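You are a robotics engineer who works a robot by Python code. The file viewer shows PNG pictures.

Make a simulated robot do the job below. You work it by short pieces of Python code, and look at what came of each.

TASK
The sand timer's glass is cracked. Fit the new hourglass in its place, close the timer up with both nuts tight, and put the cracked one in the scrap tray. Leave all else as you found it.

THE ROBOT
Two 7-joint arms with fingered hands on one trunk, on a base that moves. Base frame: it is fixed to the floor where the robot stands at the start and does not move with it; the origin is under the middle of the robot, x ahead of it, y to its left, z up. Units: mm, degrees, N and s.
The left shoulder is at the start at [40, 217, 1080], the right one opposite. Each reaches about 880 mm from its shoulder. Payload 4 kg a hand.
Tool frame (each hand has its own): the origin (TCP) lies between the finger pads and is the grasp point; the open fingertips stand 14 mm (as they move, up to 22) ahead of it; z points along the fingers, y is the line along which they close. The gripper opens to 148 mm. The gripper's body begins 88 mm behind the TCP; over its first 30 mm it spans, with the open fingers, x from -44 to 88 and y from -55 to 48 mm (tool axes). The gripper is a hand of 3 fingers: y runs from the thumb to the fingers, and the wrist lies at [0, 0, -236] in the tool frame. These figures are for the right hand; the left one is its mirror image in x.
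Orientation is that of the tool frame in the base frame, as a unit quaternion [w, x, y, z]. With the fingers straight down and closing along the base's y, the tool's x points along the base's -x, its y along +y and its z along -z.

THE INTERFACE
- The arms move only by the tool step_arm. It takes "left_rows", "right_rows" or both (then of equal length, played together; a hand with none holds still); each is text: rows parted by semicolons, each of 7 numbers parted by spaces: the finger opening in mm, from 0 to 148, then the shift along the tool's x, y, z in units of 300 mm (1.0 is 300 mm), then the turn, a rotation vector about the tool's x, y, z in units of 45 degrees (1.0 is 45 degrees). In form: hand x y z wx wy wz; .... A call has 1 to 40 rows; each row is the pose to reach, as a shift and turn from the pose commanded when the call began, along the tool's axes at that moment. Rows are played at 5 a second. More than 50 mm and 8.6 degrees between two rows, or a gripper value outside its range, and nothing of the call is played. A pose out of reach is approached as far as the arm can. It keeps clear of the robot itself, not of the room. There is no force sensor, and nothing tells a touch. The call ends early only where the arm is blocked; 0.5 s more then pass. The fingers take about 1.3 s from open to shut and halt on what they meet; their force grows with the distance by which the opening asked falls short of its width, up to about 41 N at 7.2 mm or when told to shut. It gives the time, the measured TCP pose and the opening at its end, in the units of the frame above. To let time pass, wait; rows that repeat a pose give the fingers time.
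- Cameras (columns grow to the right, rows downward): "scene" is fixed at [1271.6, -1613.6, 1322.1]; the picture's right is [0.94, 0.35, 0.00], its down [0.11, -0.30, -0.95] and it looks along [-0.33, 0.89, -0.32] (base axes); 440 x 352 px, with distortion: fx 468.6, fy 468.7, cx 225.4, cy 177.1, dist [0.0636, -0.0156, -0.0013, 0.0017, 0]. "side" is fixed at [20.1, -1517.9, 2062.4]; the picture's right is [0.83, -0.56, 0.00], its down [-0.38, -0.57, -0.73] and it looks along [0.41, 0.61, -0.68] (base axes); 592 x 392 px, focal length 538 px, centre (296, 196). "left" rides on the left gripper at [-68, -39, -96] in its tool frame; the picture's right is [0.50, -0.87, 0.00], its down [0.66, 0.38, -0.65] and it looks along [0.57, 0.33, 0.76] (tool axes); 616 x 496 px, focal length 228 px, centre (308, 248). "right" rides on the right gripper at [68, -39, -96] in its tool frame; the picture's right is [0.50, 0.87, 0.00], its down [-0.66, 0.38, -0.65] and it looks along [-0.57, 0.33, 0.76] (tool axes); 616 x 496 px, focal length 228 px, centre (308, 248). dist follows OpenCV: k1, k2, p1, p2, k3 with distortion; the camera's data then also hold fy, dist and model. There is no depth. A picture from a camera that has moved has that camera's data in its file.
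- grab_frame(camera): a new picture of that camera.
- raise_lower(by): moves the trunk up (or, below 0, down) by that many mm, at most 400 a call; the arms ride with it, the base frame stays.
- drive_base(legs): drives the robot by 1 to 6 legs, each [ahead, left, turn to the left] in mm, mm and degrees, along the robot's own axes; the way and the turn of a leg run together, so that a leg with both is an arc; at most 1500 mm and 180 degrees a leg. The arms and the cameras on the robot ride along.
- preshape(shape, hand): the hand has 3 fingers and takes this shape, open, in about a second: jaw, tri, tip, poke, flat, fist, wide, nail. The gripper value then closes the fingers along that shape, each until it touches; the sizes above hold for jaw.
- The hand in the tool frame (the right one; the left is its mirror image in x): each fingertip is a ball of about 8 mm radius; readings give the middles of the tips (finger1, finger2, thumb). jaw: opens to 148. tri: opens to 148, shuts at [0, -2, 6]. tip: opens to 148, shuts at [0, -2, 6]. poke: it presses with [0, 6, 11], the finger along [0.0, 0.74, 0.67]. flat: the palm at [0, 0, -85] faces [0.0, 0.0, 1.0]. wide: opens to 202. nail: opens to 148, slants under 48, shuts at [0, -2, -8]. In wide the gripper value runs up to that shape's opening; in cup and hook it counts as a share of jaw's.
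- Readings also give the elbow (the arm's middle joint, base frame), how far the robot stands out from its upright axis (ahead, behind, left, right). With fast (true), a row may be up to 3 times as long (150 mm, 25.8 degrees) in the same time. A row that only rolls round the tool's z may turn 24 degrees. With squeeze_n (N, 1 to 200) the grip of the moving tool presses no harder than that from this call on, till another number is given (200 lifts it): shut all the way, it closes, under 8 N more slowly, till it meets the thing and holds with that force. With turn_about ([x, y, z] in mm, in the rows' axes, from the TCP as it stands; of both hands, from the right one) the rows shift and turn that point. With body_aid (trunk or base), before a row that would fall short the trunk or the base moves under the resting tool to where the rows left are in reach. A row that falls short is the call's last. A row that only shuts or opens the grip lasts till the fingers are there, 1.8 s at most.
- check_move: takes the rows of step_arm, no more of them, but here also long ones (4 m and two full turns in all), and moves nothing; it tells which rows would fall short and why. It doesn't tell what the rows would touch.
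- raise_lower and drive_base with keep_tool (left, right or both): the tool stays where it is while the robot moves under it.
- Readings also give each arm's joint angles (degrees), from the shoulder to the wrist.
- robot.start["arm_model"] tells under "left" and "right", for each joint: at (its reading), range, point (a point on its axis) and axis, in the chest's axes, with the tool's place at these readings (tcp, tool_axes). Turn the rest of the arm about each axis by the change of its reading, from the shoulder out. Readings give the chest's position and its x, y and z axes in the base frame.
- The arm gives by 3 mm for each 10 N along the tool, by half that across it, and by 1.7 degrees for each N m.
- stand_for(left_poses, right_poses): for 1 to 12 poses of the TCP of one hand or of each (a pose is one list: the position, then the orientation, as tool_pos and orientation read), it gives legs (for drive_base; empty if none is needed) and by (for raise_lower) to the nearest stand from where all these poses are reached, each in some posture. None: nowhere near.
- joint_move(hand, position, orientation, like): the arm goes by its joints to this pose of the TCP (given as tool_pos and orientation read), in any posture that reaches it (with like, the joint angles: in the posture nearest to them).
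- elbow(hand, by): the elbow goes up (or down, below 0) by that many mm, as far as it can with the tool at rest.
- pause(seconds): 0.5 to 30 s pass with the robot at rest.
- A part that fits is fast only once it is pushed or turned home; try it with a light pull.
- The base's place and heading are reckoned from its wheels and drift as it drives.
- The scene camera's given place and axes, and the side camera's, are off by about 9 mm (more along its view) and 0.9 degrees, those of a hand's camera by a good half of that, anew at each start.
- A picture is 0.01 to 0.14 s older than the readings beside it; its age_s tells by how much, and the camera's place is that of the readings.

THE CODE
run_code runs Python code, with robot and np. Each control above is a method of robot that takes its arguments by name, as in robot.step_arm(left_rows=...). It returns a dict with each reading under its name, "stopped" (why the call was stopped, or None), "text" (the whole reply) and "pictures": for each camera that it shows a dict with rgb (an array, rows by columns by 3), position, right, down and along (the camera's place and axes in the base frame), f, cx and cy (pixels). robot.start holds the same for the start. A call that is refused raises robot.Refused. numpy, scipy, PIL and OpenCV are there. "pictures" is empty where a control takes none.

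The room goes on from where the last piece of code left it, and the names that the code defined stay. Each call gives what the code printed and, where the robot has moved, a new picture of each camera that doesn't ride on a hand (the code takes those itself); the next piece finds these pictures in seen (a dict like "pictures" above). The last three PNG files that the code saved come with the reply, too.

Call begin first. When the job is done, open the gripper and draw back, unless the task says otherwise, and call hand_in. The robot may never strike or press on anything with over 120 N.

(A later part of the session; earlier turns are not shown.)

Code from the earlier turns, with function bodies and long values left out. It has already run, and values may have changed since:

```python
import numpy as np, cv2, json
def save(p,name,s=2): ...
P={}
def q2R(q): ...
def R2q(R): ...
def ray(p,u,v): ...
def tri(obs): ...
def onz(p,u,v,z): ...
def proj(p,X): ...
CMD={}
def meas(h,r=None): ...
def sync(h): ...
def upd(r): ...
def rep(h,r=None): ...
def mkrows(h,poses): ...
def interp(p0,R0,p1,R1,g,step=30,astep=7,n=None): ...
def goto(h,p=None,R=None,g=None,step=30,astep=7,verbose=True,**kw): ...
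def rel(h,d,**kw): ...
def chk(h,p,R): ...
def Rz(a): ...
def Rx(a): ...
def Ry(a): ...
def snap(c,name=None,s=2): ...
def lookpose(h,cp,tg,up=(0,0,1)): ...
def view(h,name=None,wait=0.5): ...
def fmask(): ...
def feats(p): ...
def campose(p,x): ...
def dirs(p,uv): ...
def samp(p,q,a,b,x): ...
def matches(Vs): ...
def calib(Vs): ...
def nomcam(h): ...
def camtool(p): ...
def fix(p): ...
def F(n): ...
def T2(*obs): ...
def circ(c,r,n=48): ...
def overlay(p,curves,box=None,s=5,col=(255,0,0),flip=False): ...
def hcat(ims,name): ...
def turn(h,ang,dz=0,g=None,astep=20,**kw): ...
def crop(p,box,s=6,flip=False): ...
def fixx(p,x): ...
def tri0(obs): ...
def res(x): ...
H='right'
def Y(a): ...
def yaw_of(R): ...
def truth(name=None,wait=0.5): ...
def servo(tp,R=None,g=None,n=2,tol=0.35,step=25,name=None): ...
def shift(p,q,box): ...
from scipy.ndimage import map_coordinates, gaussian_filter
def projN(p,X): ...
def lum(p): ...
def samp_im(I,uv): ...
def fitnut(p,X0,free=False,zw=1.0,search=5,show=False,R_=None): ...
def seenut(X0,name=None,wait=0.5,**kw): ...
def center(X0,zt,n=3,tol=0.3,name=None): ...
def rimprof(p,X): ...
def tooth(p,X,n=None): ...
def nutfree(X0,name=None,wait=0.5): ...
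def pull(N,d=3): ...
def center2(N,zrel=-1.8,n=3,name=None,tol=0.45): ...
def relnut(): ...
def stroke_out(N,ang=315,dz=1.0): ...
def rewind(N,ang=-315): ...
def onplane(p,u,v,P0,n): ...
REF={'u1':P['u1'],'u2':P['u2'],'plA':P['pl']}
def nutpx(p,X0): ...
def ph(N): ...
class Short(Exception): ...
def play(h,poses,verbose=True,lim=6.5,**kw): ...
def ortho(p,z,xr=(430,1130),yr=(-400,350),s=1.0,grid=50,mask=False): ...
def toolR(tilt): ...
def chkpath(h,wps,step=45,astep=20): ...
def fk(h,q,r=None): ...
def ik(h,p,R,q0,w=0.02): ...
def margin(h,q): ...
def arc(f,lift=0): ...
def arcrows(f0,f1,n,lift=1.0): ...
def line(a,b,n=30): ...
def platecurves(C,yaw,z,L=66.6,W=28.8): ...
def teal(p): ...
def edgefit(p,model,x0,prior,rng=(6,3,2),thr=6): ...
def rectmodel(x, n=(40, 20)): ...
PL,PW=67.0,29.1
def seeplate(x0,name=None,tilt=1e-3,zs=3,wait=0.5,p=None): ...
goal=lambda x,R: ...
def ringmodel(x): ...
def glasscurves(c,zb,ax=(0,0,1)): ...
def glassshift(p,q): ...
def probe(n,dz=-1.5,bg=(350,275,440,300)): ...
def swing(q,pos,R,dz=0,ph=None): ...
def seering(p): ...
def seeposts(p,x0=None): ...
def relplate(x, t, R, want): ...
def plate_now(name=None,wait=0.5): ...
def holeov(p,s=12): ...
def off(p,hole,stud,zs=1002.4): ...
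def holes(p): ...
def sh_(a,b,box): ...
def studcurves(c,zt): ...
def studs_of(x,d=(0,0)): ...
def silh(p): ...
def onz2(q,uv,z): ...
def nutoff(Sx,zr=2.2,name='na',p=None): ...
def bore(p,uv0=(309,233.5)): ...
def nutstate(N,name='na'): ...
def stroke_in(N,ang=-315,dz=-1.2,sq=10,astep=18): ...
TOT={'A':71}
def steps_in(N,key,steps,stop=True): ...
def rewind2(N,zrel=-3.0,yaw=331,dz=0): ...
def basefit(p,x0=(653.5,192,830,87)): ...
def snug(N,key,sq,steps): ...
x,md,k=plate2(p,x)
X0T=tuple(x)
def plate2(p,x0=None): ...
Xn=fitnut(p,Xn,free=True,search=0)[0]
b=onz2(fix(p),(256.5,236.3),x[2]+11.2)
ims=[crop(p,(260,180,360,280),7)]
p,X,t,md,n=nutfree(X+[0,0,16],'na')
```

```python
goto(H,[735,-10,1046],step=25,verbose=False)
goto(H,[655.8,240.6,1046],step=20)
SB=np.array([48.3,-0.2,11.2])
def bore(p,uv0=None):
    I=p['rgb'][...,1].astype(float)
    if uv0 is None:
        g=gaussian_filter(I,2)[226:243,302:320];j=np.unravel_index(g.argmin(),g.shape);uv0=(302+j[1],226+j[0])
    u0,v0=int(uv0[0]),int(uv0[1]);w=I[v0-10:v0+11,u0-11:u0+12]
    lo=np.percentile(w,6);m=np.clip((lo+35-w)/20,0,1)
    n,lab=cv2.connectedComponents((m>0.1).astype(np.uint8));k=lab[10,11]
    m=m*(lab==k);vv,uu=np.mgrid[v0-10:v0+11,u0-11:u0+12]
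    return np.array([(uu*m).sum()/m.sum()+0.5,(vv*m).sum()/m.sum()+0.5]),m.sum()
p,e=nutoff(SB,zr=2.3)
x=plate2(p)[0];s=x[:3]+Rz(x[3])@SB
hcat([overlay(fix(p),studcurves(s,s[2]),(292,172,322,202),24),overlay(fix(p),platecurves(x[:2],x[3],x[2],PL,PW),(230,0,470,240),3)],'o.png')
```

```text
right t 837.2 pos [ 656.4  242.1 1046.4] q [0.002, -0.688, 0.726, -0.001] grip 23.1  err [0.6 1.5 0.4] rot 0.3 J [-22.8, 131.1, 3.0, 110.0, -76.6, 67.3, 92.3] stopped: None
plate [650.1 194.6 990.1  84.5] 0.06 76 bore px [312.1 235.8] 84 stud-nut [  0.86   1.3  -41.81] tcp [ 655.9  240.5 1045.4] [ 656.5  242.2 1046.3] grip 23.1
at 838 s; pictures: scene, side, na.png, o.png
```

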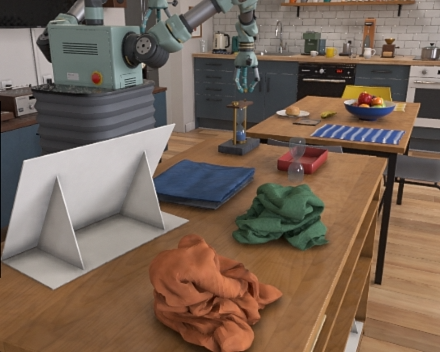

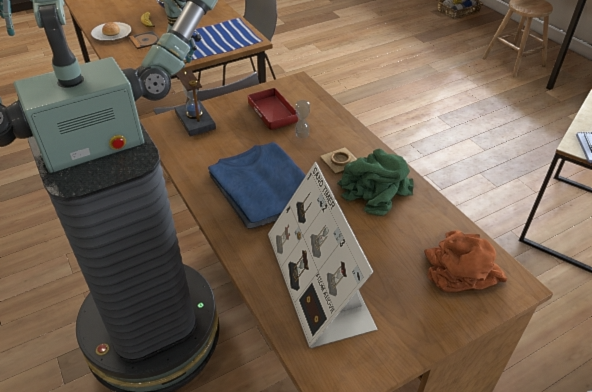

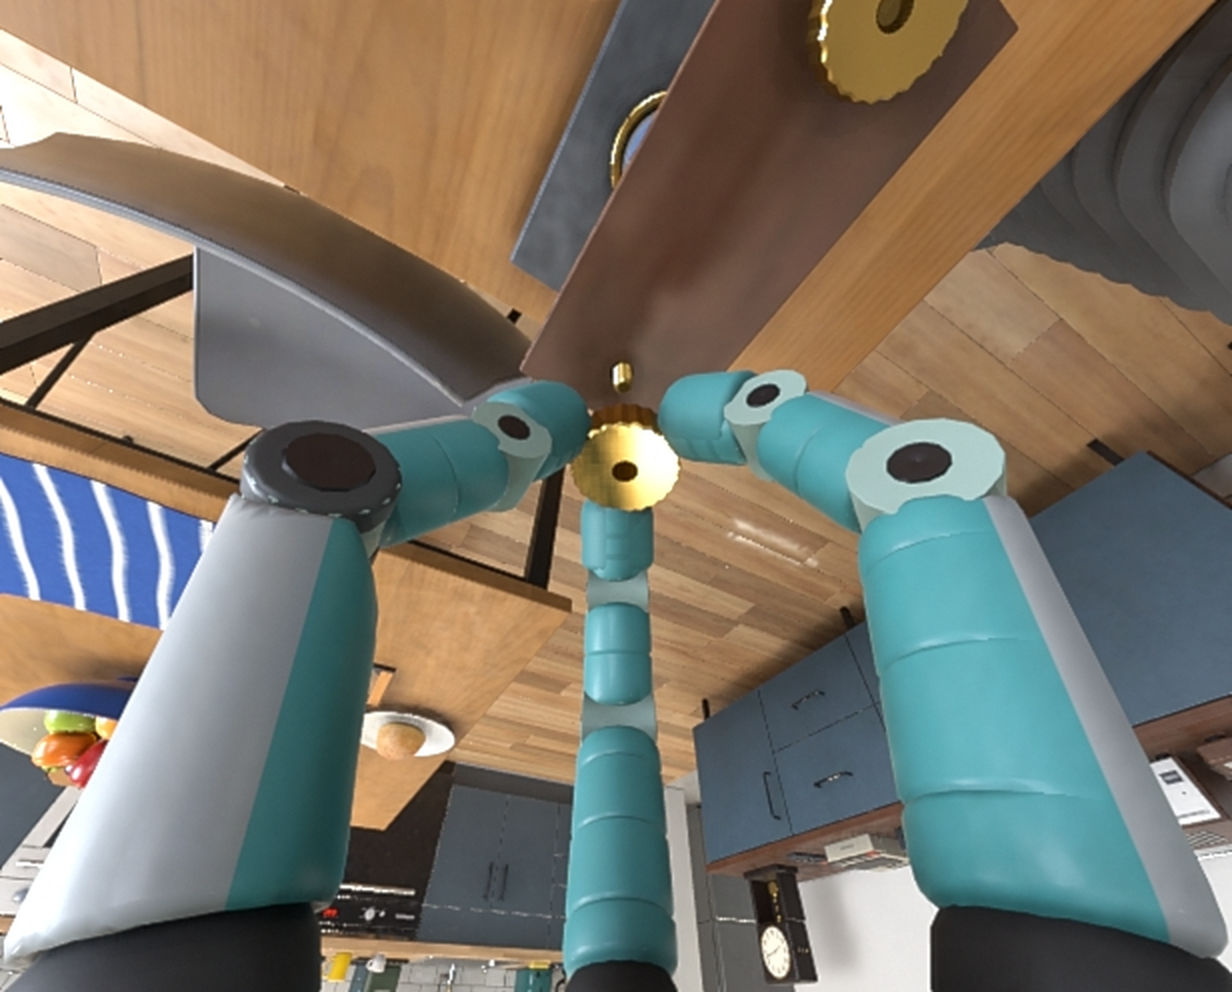

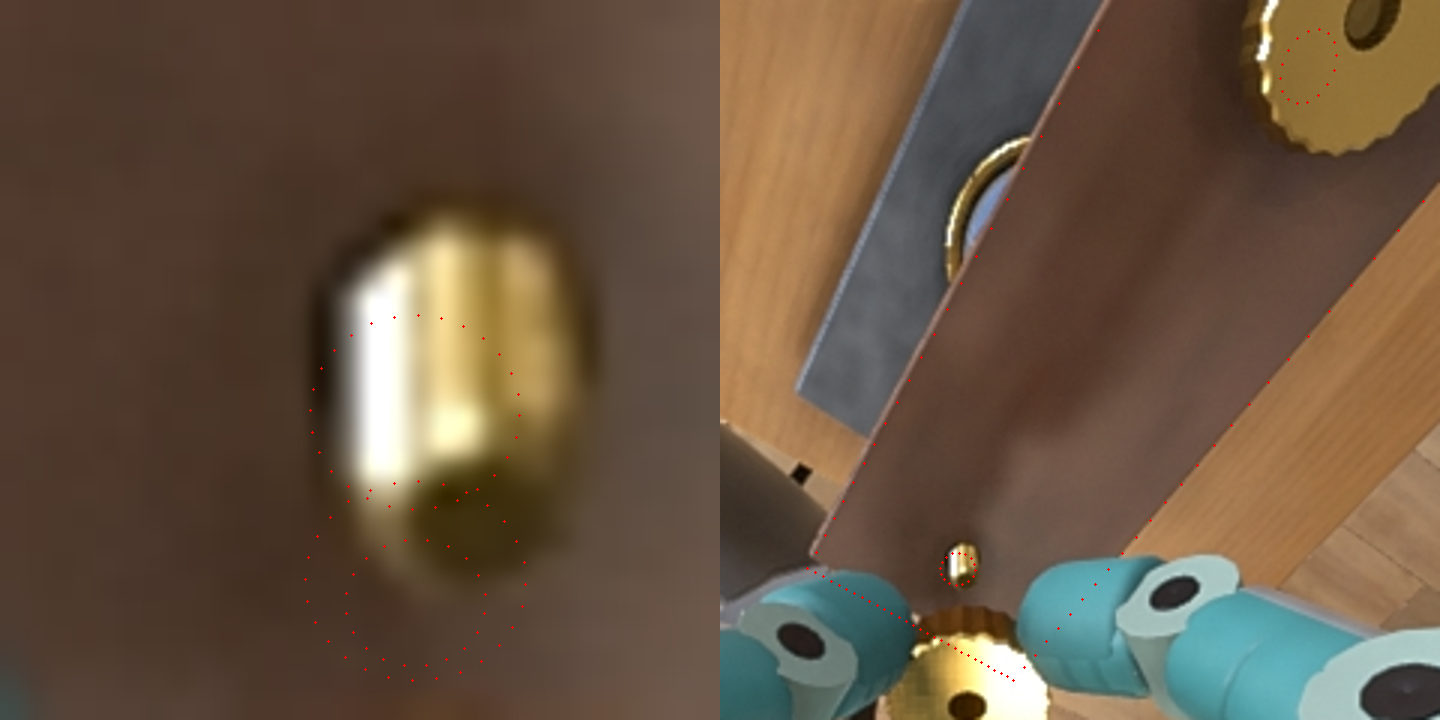

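```python
turn(H,180,astep=15,verbose=False)
rel(H,[-2.5,0,-3],verbose=False)
p,e=nutoff(SB,zr=2.3)
x=plate2(p)[0];s=x[:3]+Rz(x[3])@SB
hcat([overlay(fix(p),studcurves(s,s[2]),(292,172,322,202),24),overlay(fix(p),platecurves(x[:2],x[3],x[2],PL,PW),(180,100,420,340),3)],'o.png')
```

```text
plate [649.4 192.3 990.9  84.2] 0.11 60 bore px [312.8 235.5] 103 stud-nut [ -0.46  -1.3  -38.36] tcp [ 652.8  242.2 1042.8] [ 654.8  242.9 1043.8] grip 22.0
at 842 s; pictures: scene, side, na.png, o.png
```

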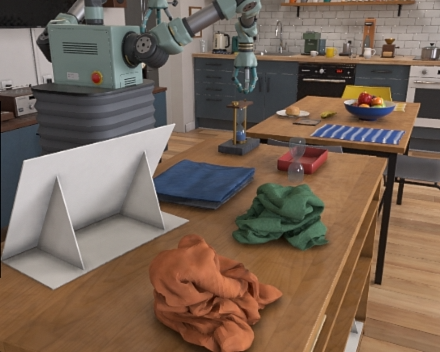

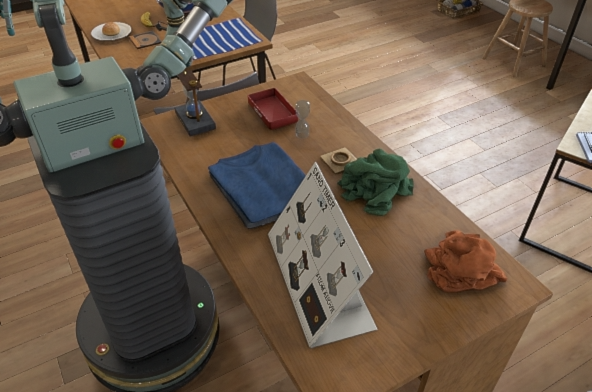

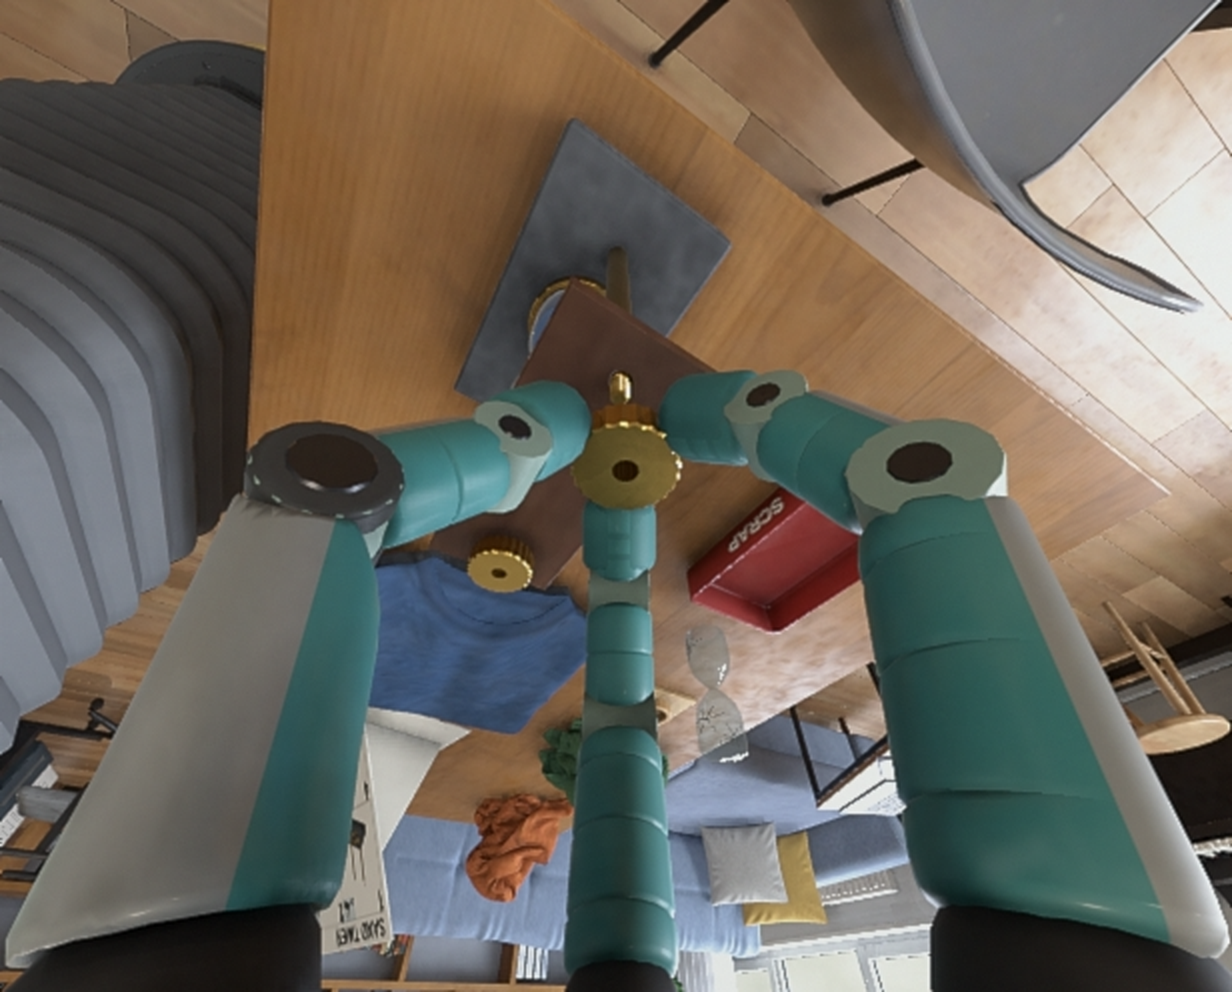

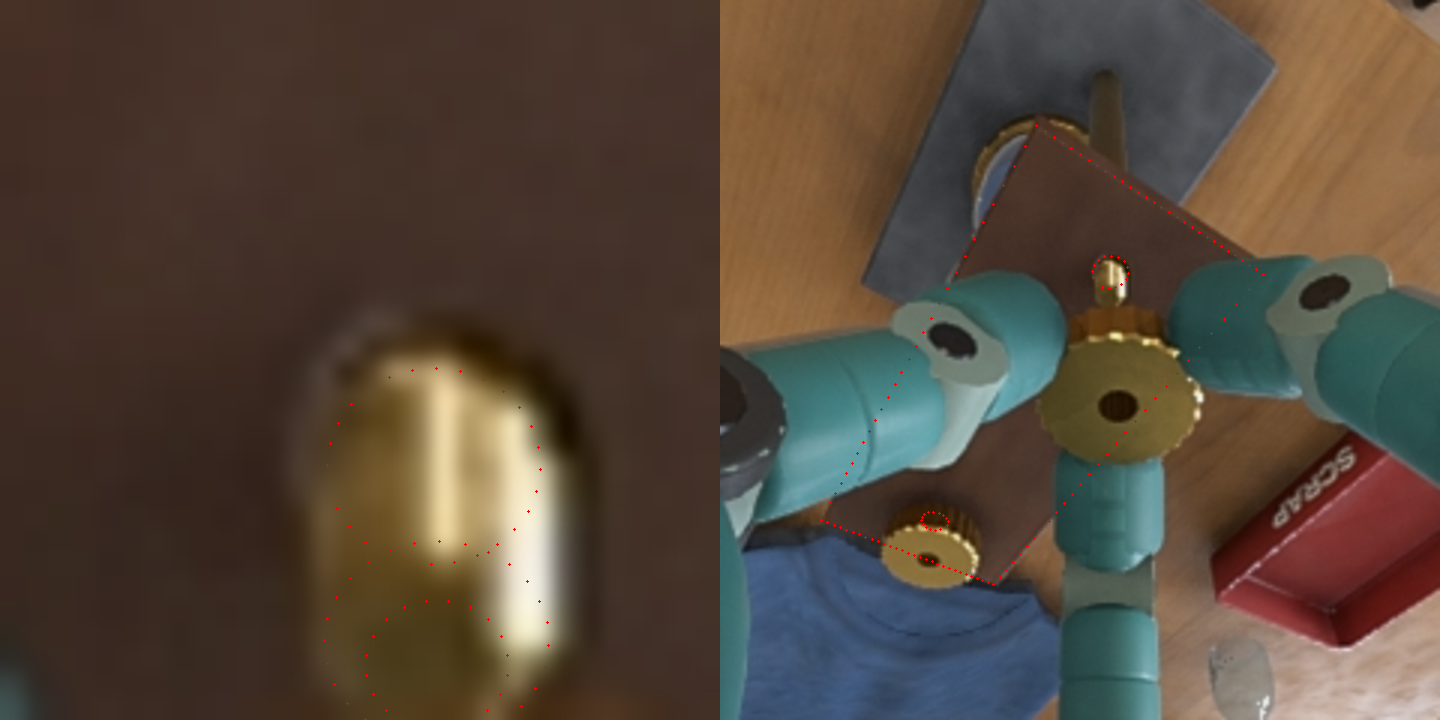

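```python
def plate2(p,x0=None):
    best=None
    for d in ([0,0,0,0],[0.8,0,0,0],[-0.8,0,0,0],[0,0.8,0,0],[0,-0.8,0,0]):
        x,md,k=edgefit(p,silh(p),np.array(X0T if x0 is None else x0)+d,[9,9,1.0,0.3],rng=(3,2,1.5))
        if best is None or k>best[2]: best=(x,md,k)
        if x0 is not None: break
    return best
rel(H,[e[0],e[1],-20],step=4,verbose=False)
p,e=nutoff(SB,zr=2.3)
for i in range(3):
    if np.abs(e[:2]).max()<0.5: break
    rel(H,[0.6*e[0],0.6*e[1],-0.3],verbose=False);p,e=nutoff(SB,zr=2.3)
x=plate2(p)[0]
overlay(fix(p),platecurves(x[:2],x[3],x[2],PL,PW),(180,100,420,340),4).save('o.png')
```

```text
plate [650.3 191.1 990.9  84.5] 0.28 71 bore px [313.2 236.1] 98 stud-nut [ -0.03   1.02 -18.04] tcp [ 652.7  239.  1022.5] [ 655.4  239.1 1024.7] grip 22.8
plate [650.2 191.9 991.2  84.4] 0.16 71 bore px [313.1 236.1] 100 stud-nut [ -0.32   0.06 -18.26] tcp [ 652.9  240.7 1023. ] [ 654.6  240.7 1023. ] grip 22.8
at 845 s; pictures: scene, side, na.png, o.png
```

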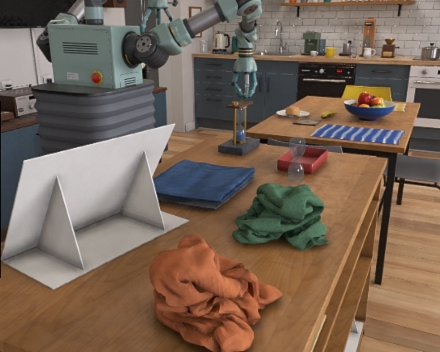

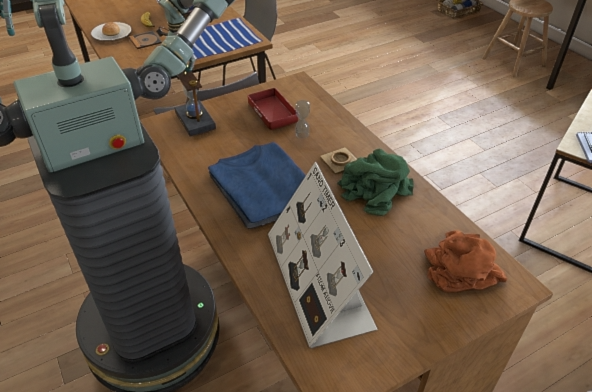

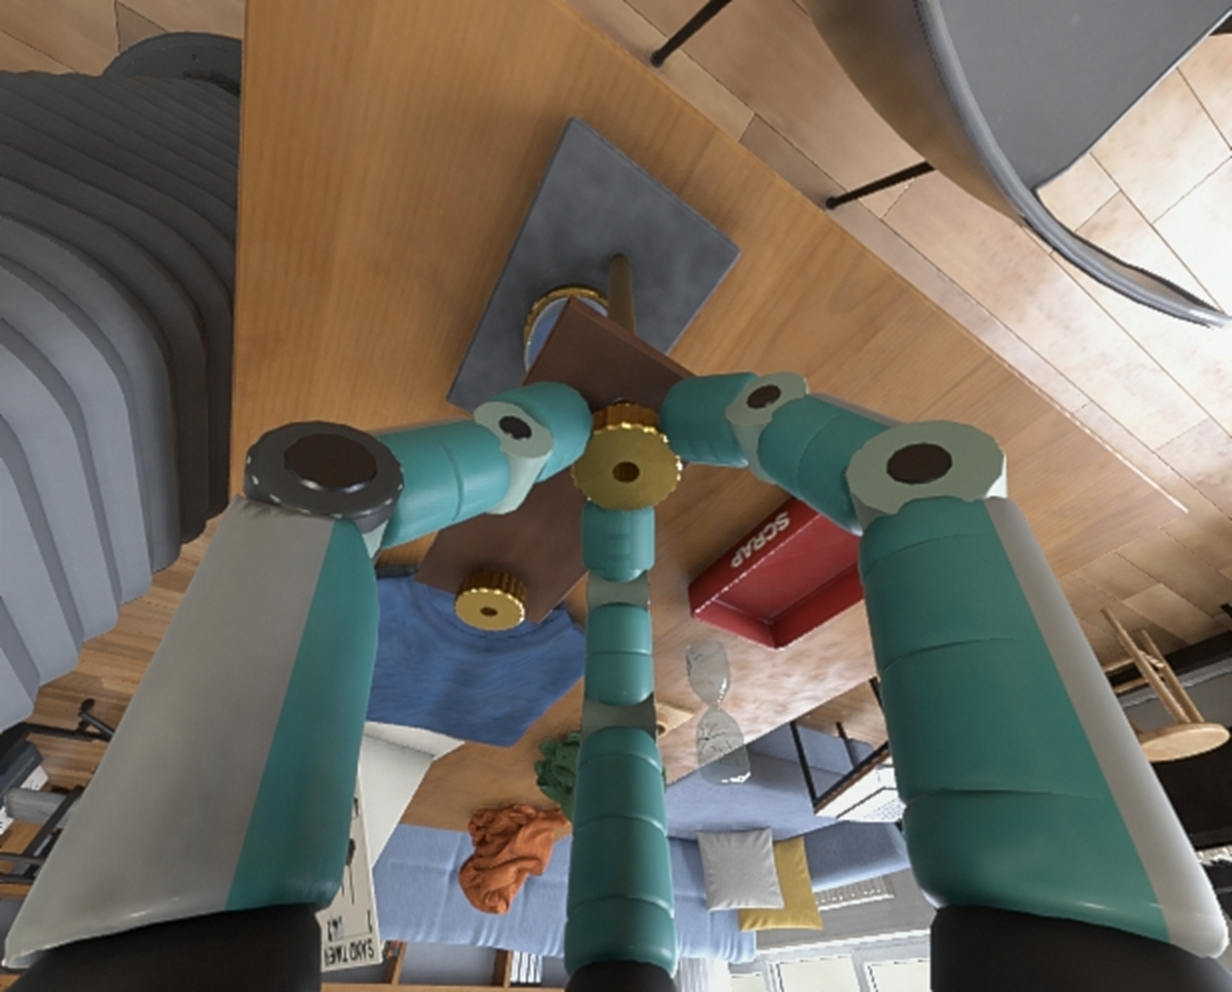

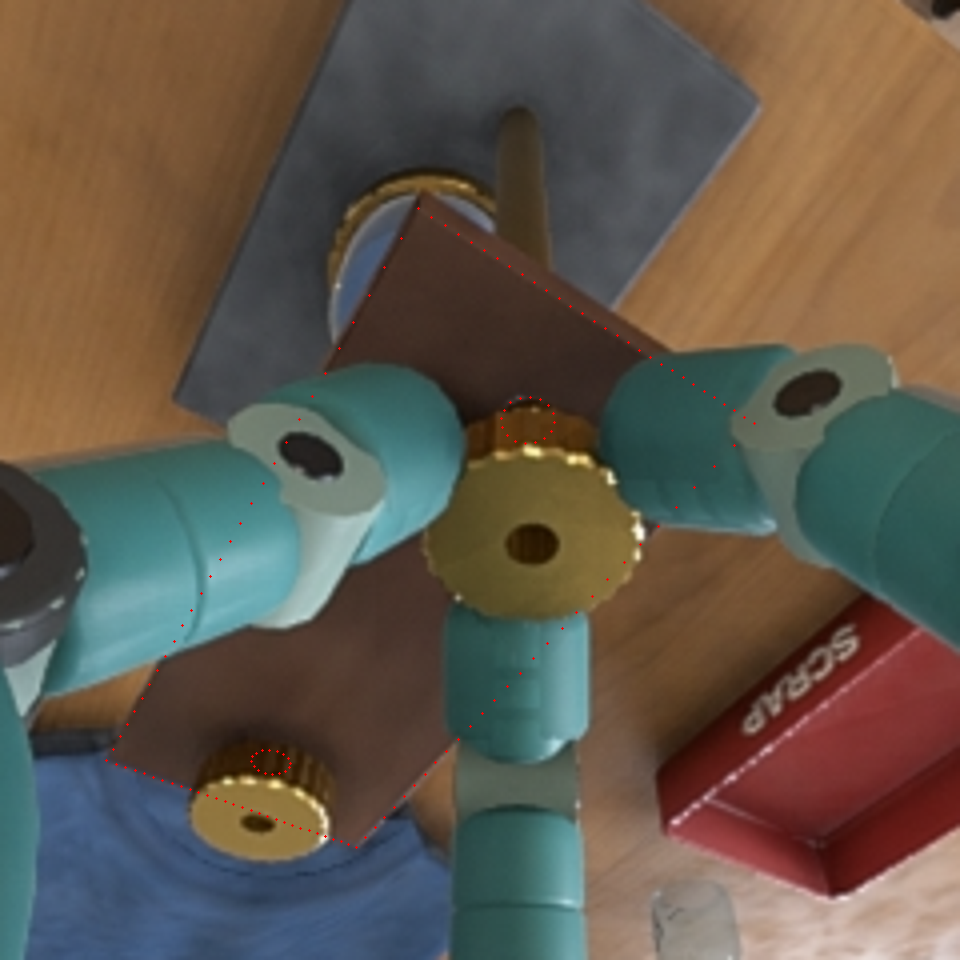

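```python
ims=[crop(p,(278,190,348,260),4)]
for i in range(5):
    uv0=bore(p)[0]
    rel(H,[0.4*e[0],0.4*e[1],-2.3],step=1.2,verbose=False);p,e=nutoff(SB,zr=2.3);ims.append(crop(p,(278,190,348,260),4))
    if bore(p)[0][1]-uv0[1]>1.2: print('nut pushed up');break
hcat(ims,'o.png')
```

```text
plate [649.9 192.6 991.3  84.4] 0.2 70 bore px [313.2 236.1] 97 stud-nut [  0.16   0.47 -15.85] tcp [ 652.2  241.  1020.6] [ 654.1  242.  1020.5] grip 22.8
plate [650.5 192.8 990.8  84.4] 0.12 70 bore px [313.2 236.1] 98 stud-nut [ -0.42  -0.32 -13.47] tcp [ 653.3  242.  1017.8] [ 655.1  241.5 1018.9] grip 22.8
plate [650.7 191.6 991.2  84.3] 0.22 69 bore px [313.  236.5] 100 stud-nut [-1.000e-01  1.000e-02 -1.069e+01] tcp [ 653.2  240.7 1015.4] [ 655.1  241.3 1015.6] grip 22.8
plate [650.8 194.4 992.4  84.3] 0.13 53 bore px [312.8 236.4] 101 stud-nut [ 0.32  3.44 -8.79] tcp [ 653.   240.1 1014.7] [ 653.8  242.4 1012.5] grip 22.5
plate [650.5 191.6 990.8  84.2] 0.19 71 bore px [312.5 237.2] 98 stud-nut [ 0.02  0.45 -6.69] tcp [ 653.1  240.7 1011. ] [ 654.2  241.4 1011.8] grip 21.8
at 852 s; pictures: scene, side, na.png, o.png
```

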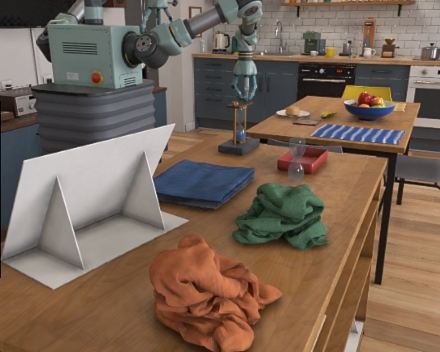

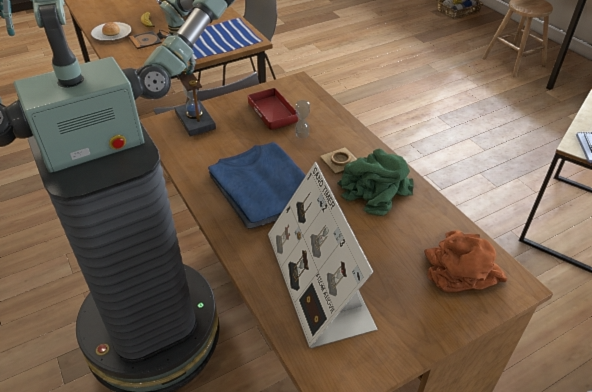

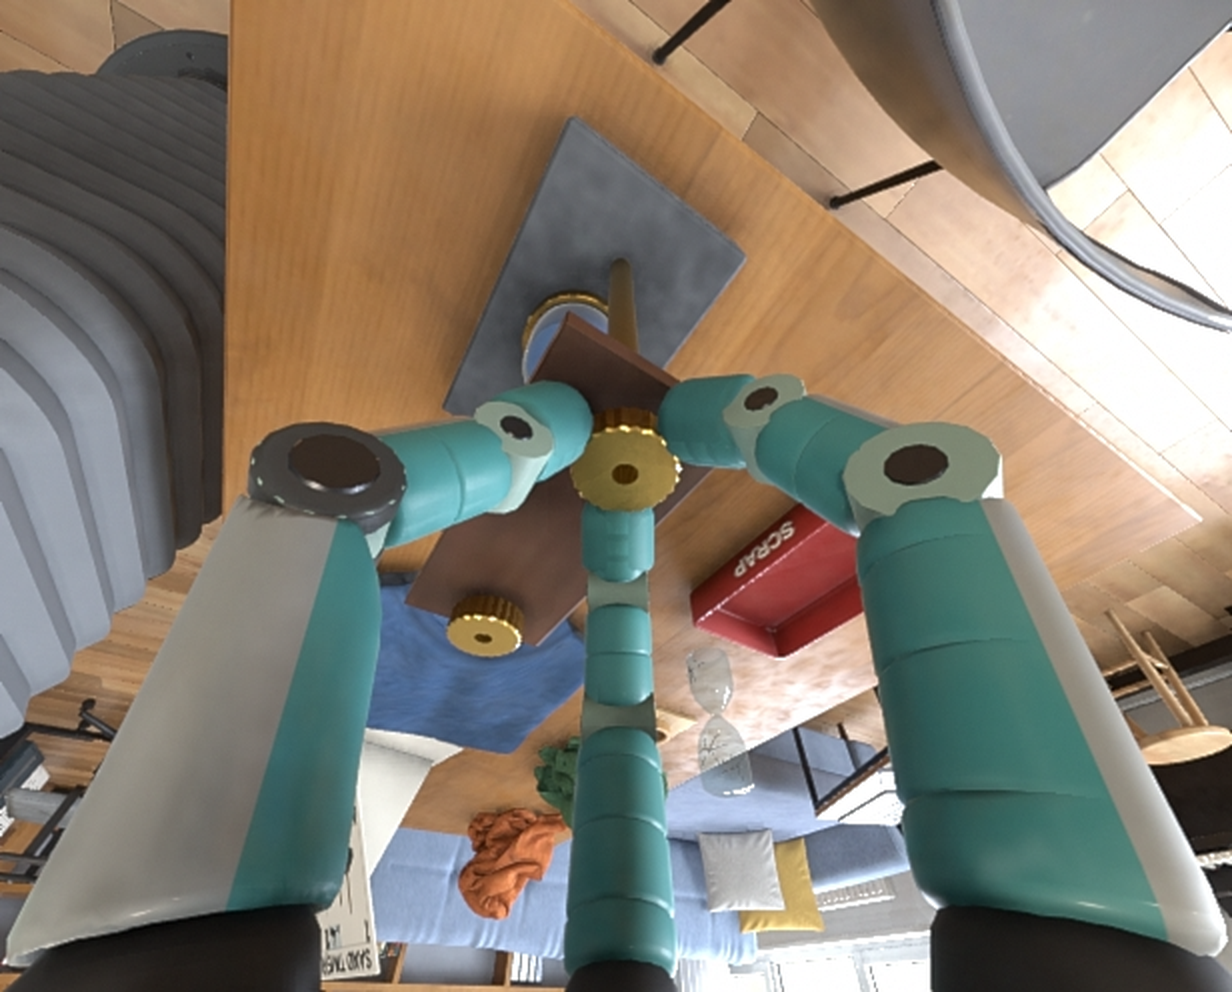

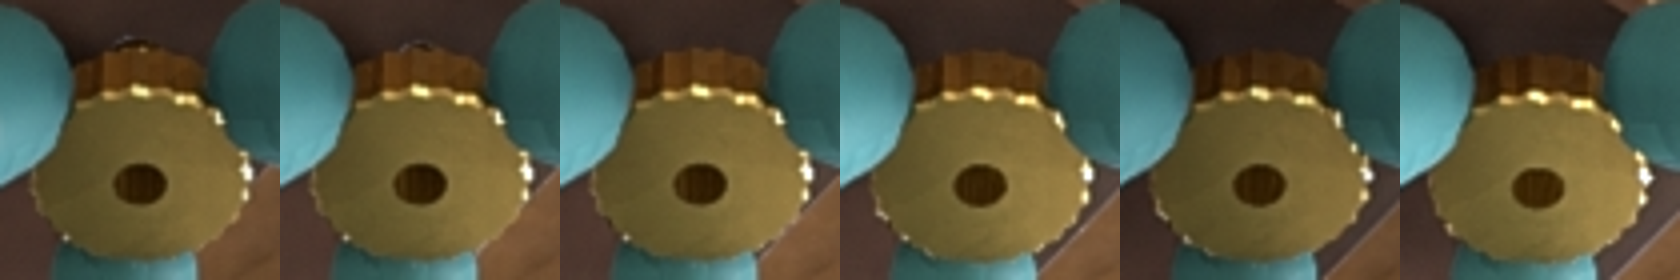

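```python
t,R=camtool(p);nn=onz2(fix(p),bore(p)[0],t[2]-2.3);d=nn-t;d[2]=0;print(d)
p0,R0=CMD[H];c0=p0+d+[0,-0.8,0]
play(H,[(0,c0-Rz(-70*i/7)@d+[0,0,-0.8-0.3*i/7],Rz(-70*i/7)@R0) for i in range(0,8)])
N=np.array([654.9,240.5,1009.0])
nutstate(N)
play(H,[(g,*CMD[H]) for g in (28,32,38,44,44)])
N=nutstate(N);TOT['B']=70
```

```text
[ 2.49288874 -1.56819429  0.        ]
right t 853.7 pos [ 655.7  243.1 1012. ] q [0.002, 0.989, 0.149, 0.001] grip 21.4  err [-0.1  1.2  1.9] rot 0.3 J [-29.4, 124.1, 10.4, 110.5, -87.0, 70.6, -12.7] stopped: None
nut [ 654.   239.7 1008.9] rel [ 0.1 -2.8 -1.3] above plate 18.77 plate [648.7 191.5 990.2  84.3] 0.15 66 tooth (24, 6.4, 1.9) yaw -162.9 grip 21.4 J7 -12.7
right t 856.3 pos [ 658.   244.  1010.1] q [0.002, 0.989, 0.148, 0.002] grip 44.2  err [ 2.2  2.1 -0. ] rot 0.3 J [-29.4, 124.1, 10.3, 110.5, -87.2, 70.5, -12.5] stopped: None
nut [ 655.5  240.1 1010.3] rel [-1.  -2.6  0.2] above plate 19.85 plate [649.5 191.2 990.5  84.3] 0.09 89 tooth (24, 6.9, 6.3) yaw -162.9 grip 44.2 J7 -12.5
at 857 s; pictures: scene, side, na.png
```

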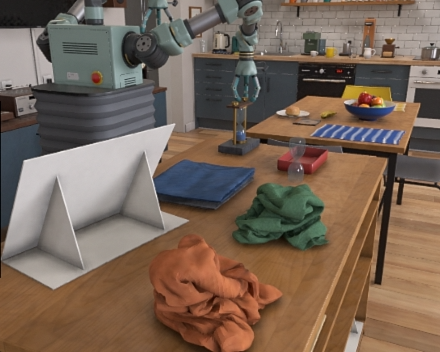

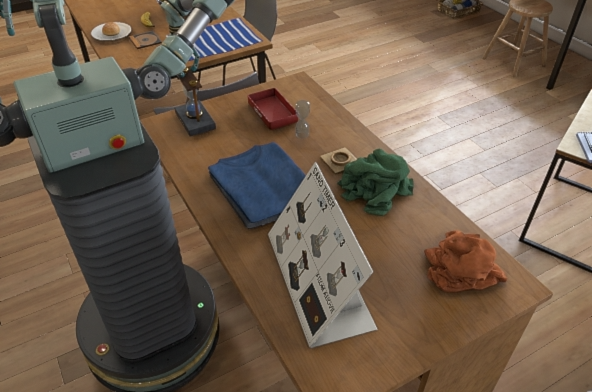

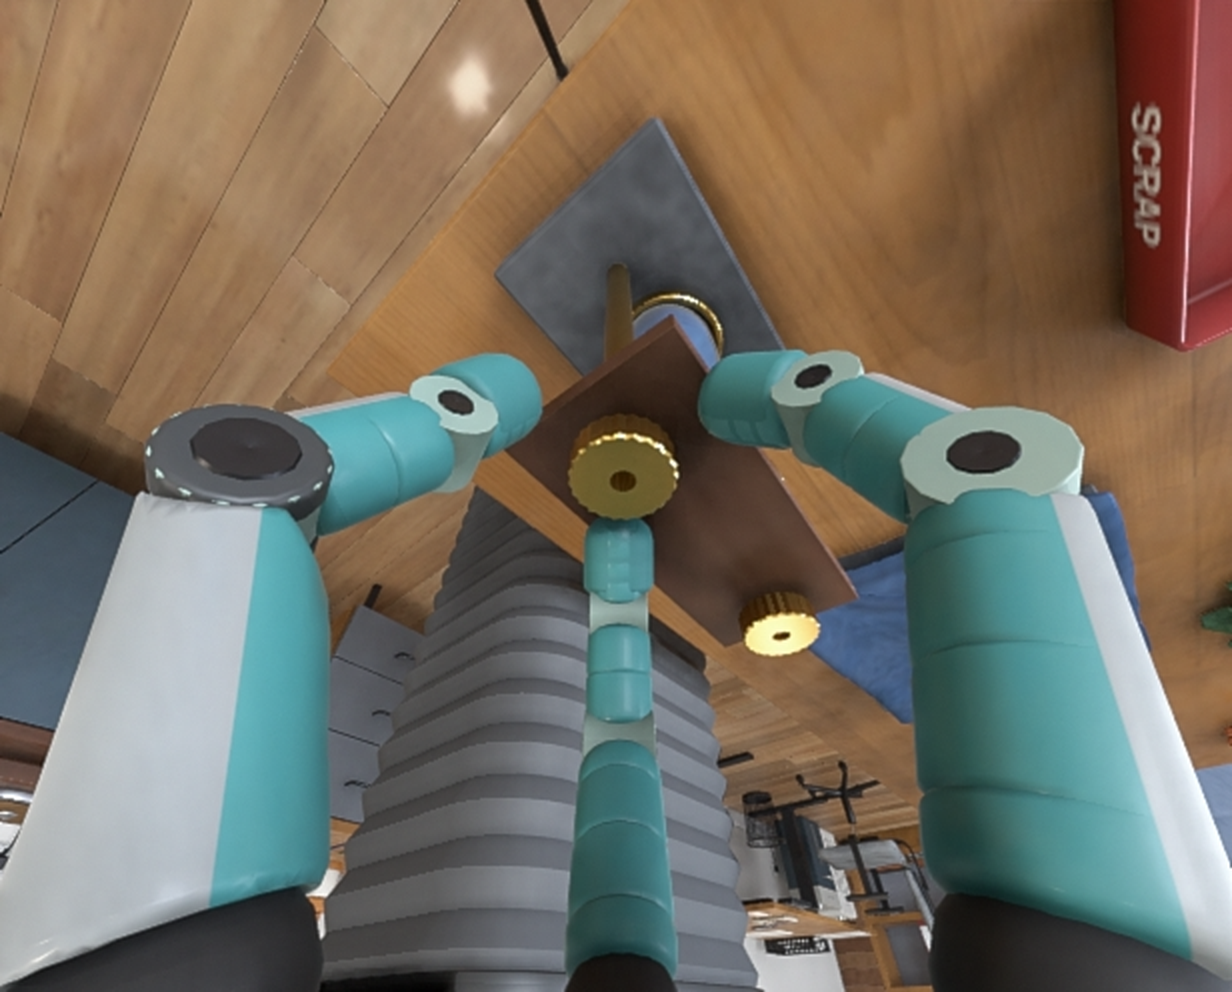

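```python
rel(H,[-0.7,-1.8,1.0],verbose=False)
N=rewind2(N,zrel=-1.8)
N=stroke_in(N);TOT['B']+=315
p1=P['na']
pull(N,2.5);print('background shift',sh_(p1,P['pl'],(250,40,380,170)))
rel(H,[0,0,-2.5],verbose=False)
N=nutstate(N)
```

```text
centre: nut [ 654.53  239.78 1009.69] e [-0.4   0.4   0.13] md 0.12 [64, 72] tooth (24, 6.9, 7.6) it 2
nut [ 655.9  239.8 1008.1] rel [ 1.2  0.7 -2.9] above plate 16.76 plate [650.2 191.9 991.4  84.4] 0.06 79 tooth (24, 6.9, 4.6) yaw -29.1 grip 22.8 J7 -145.8
nut [ 656.   240.6 1008.3] rel [ 0.2  1.4 -2.3] above plate 16.84 plate [651.1 192.5 991.5  84. ] 0.13 69 tooth (24, 6.4, 4.8) yaw 16.0 grip 21.7 J7 168.5
pull: tcp dz -0.3 / 0.1, nut z 1008.2 -> 1007.2, rel [ 0.2  1.5 -2.4] -> [ 0.1  1.7 -3.1]
background shift (array([0.41, 0.11]), 0.998)
nut [ 656.2  240.4 1007.9] rel [ 0.5  1.5 -2.5] above plate 16.25 plate [651.1 191.9 991.7  84.3] 0.13 70 tooth (24, 6.5, 4.5) yaw 16.1 grip 22.1 J7 168.6
at 871 s; pictures: scene, side, n6.png, pl.png, na.png
```

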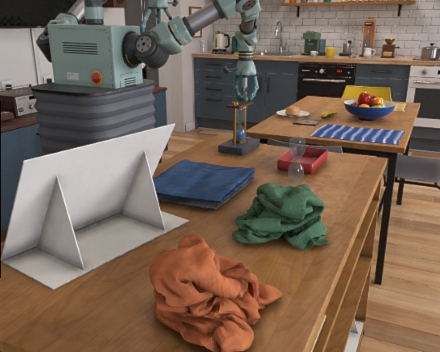

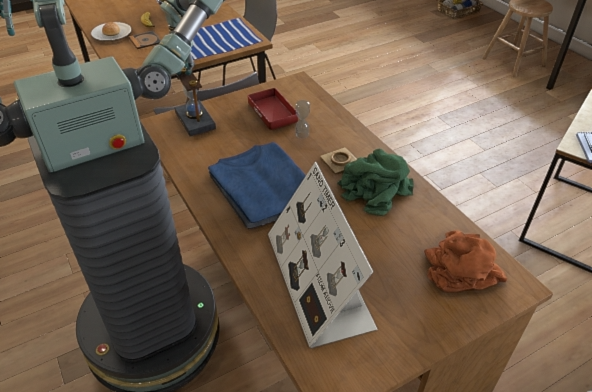

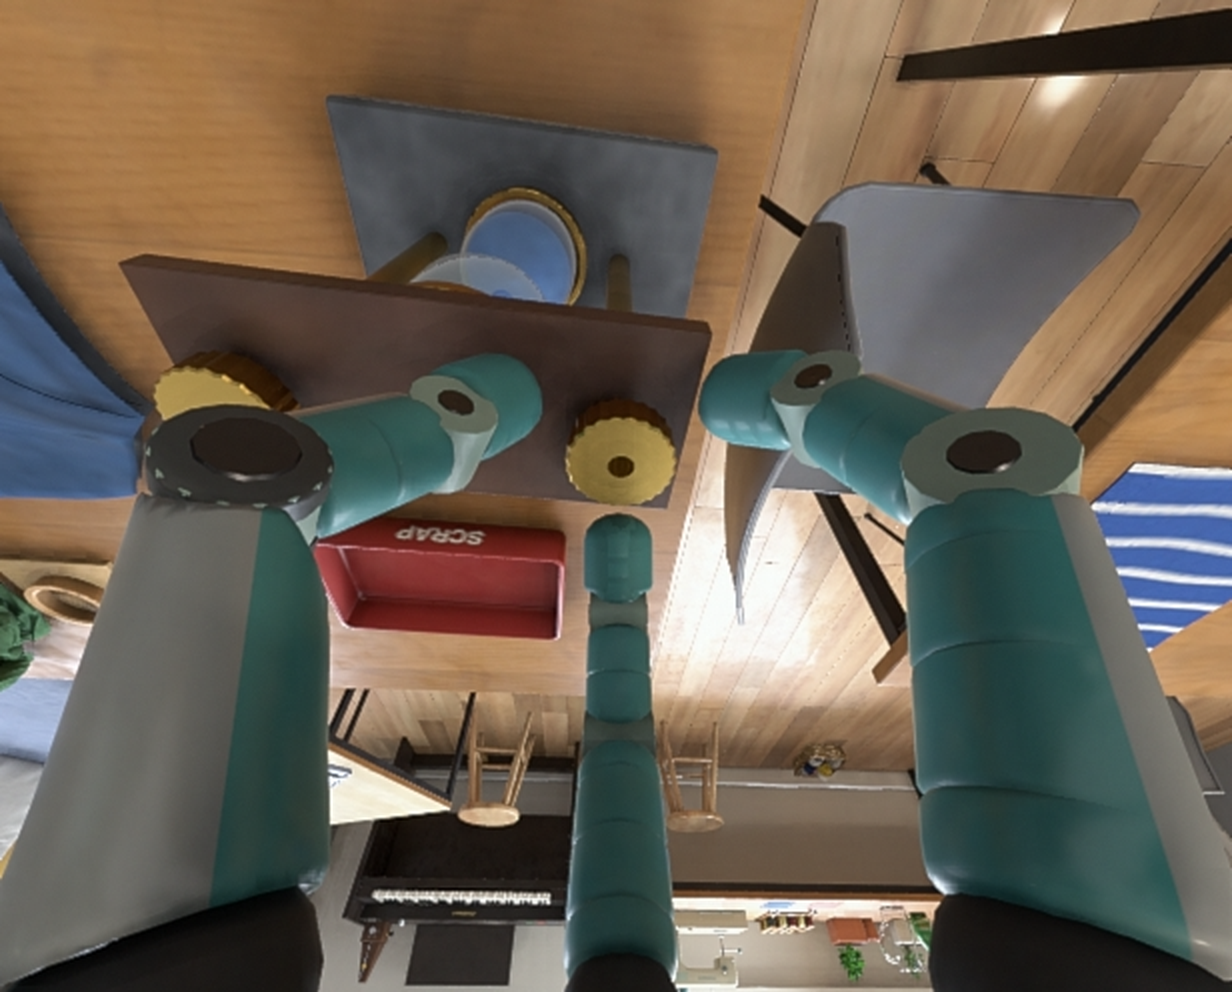

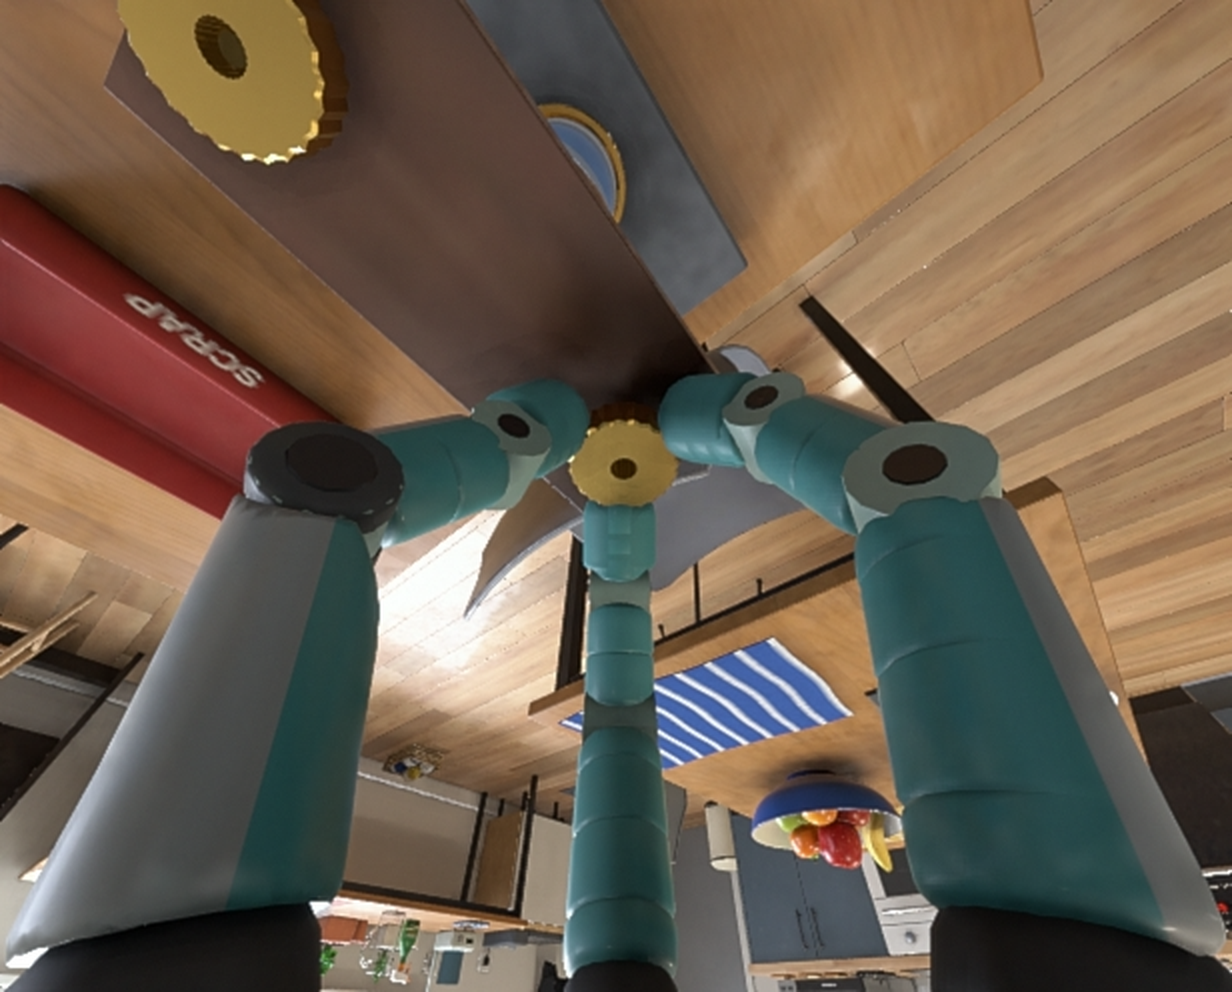

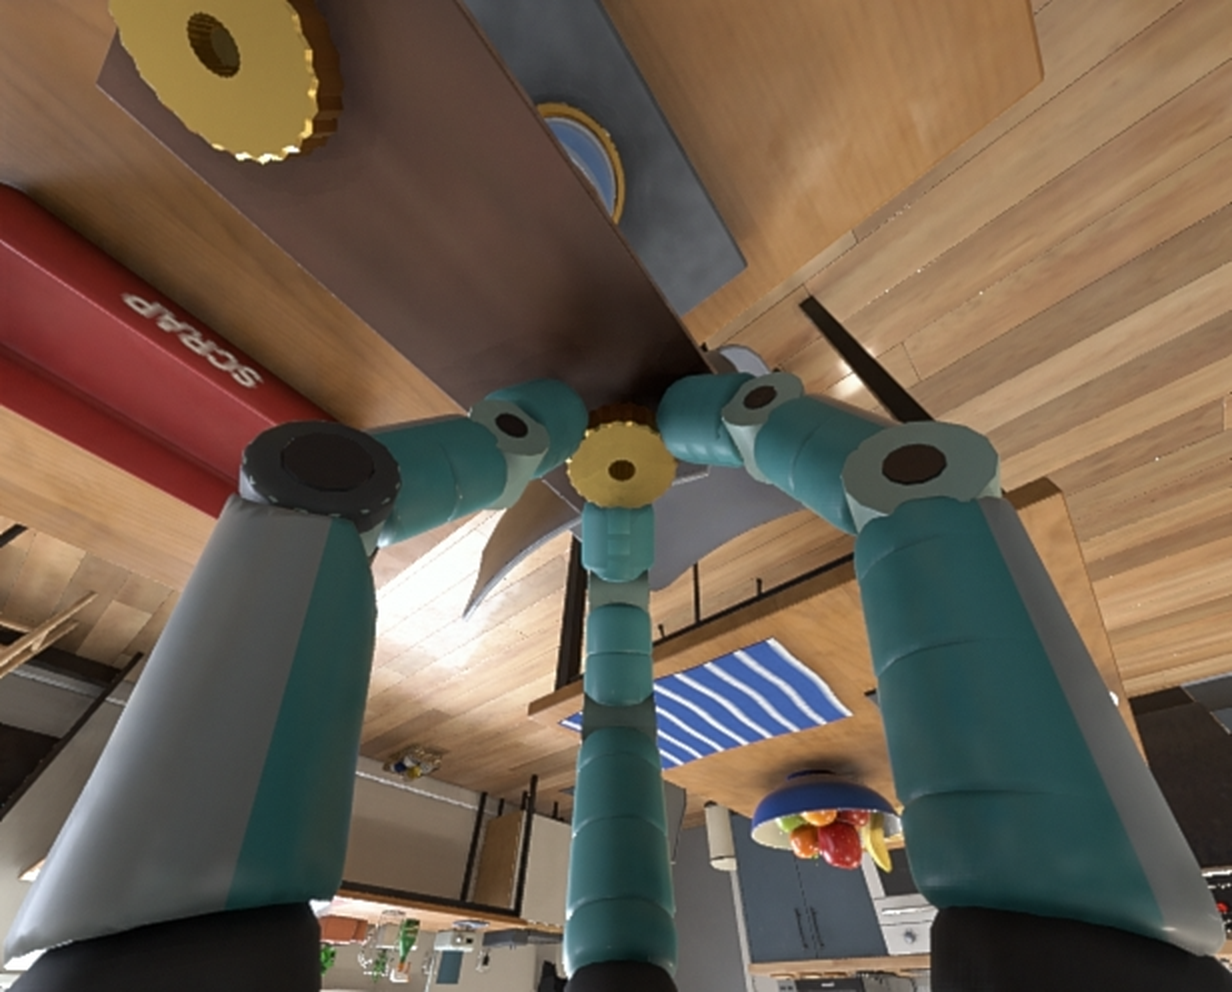

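```python
for i in range(2):
    N=rewind2(N,zrel=-2.0)
    N=stroke_in(N,dz=-0.9);TOT['B']+=315
N=rewind2(N,zrel=-2.4)
goto(H,g=0,verbose=False,squeeze_n=10);upd(robot.pause(seconds=0.5))
N=steps_in(N,'B',[232.5,37.5,22.5,22.5],stop=False)
print(TOT)
```

```text
centre: nut [ 655.12  238.4  1007.28] e [-0.37  0.27 -0.52] md 0.13 [67, 72] tooth (24, 6.6, 8.4) it 1
nut [ 656.2  238.5 1006.1] rel [ 0.6  0.6 -3.3] above plate 15.91 plate [650.5 190.6 990.2  84.4] 0.06 81 tooth (24, 6.8, 5.1) yaw -28.9 grip 22.5 J7 -146.1
nut [ 655.4  239.  1006.2] rel [-0.2  0.5 -3. ] above plate 15.43 plate [650.8 195.8 990.7  84. ] 0.17 70 tooth (24, 7.9, 5.7) yaw 16.2 grip 21.5 J7 167.7
centre: nut [ 655.37  239.26 1006.87] e [ 0.67 -0.09 -0.74] md 0.13 [72, 72] tooth (24, 8.5, 8.3) it 3
nut [ 656.1  239.3 1006.1] rel [ 1.4  0.6 -3.3] above plate 15.11 plate [650.4 191.4 991.   84.3] 0.07 90 tooth (24, 8.5, 5.7) yaw -29.1 grip 19.7 J7 -145.9
nut [ 655.2  241.3 1006.1] rel [ 0.4  0.9 -2.7] above plate 14.59 plate [650.1 193.2 991.5  84. ] 0.13 69 tooth (24, 7.6, 4.8) yaw 15.7 grip 19.4 J7 169.1
centre: nut [ 654.64  239.87 1006.98] e [ 0.25 -0.37  0.03] md 0.12 [72, 72] tooth (24, 8.2, 8.7) it 1
tot 1248 hand 127.7 phase 8.0->3.0 lag 2.3 | above 14.1 plate [649.7 191.1 989.7  84.5] | rel [-2.1  1.6 -5.2] grip 21.4 J7 86.5
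tot 1285 hand -37.5 phase 3.0->9.2 lag -1.3 | above 11.7 plate [650.  191.  991.2  84.4] | rel [-0.7  1.9 -4.7] grip 21.3 J7 123.9
tot 1308 hand -22.6 phase 9.2->1.1 lag -0.5 | above 12.6 plate [650.4 191.2 991.1  84.3] | rel [ 0.   1.2 -3.6] grip 21.8 J7 146.2
tot 1330 hand -22.6 phase 1.1->9.9 lag 1.4 | above 13.9 plate [652.  195.6 991.6  84.1] | rel [-0.2  0.5 -2.4] grip 23.1 J7 168.9
{'A': 1586.0, 'B': 1330.0}
at 918 s; pictures: scene, side, n6.png, na.png
```

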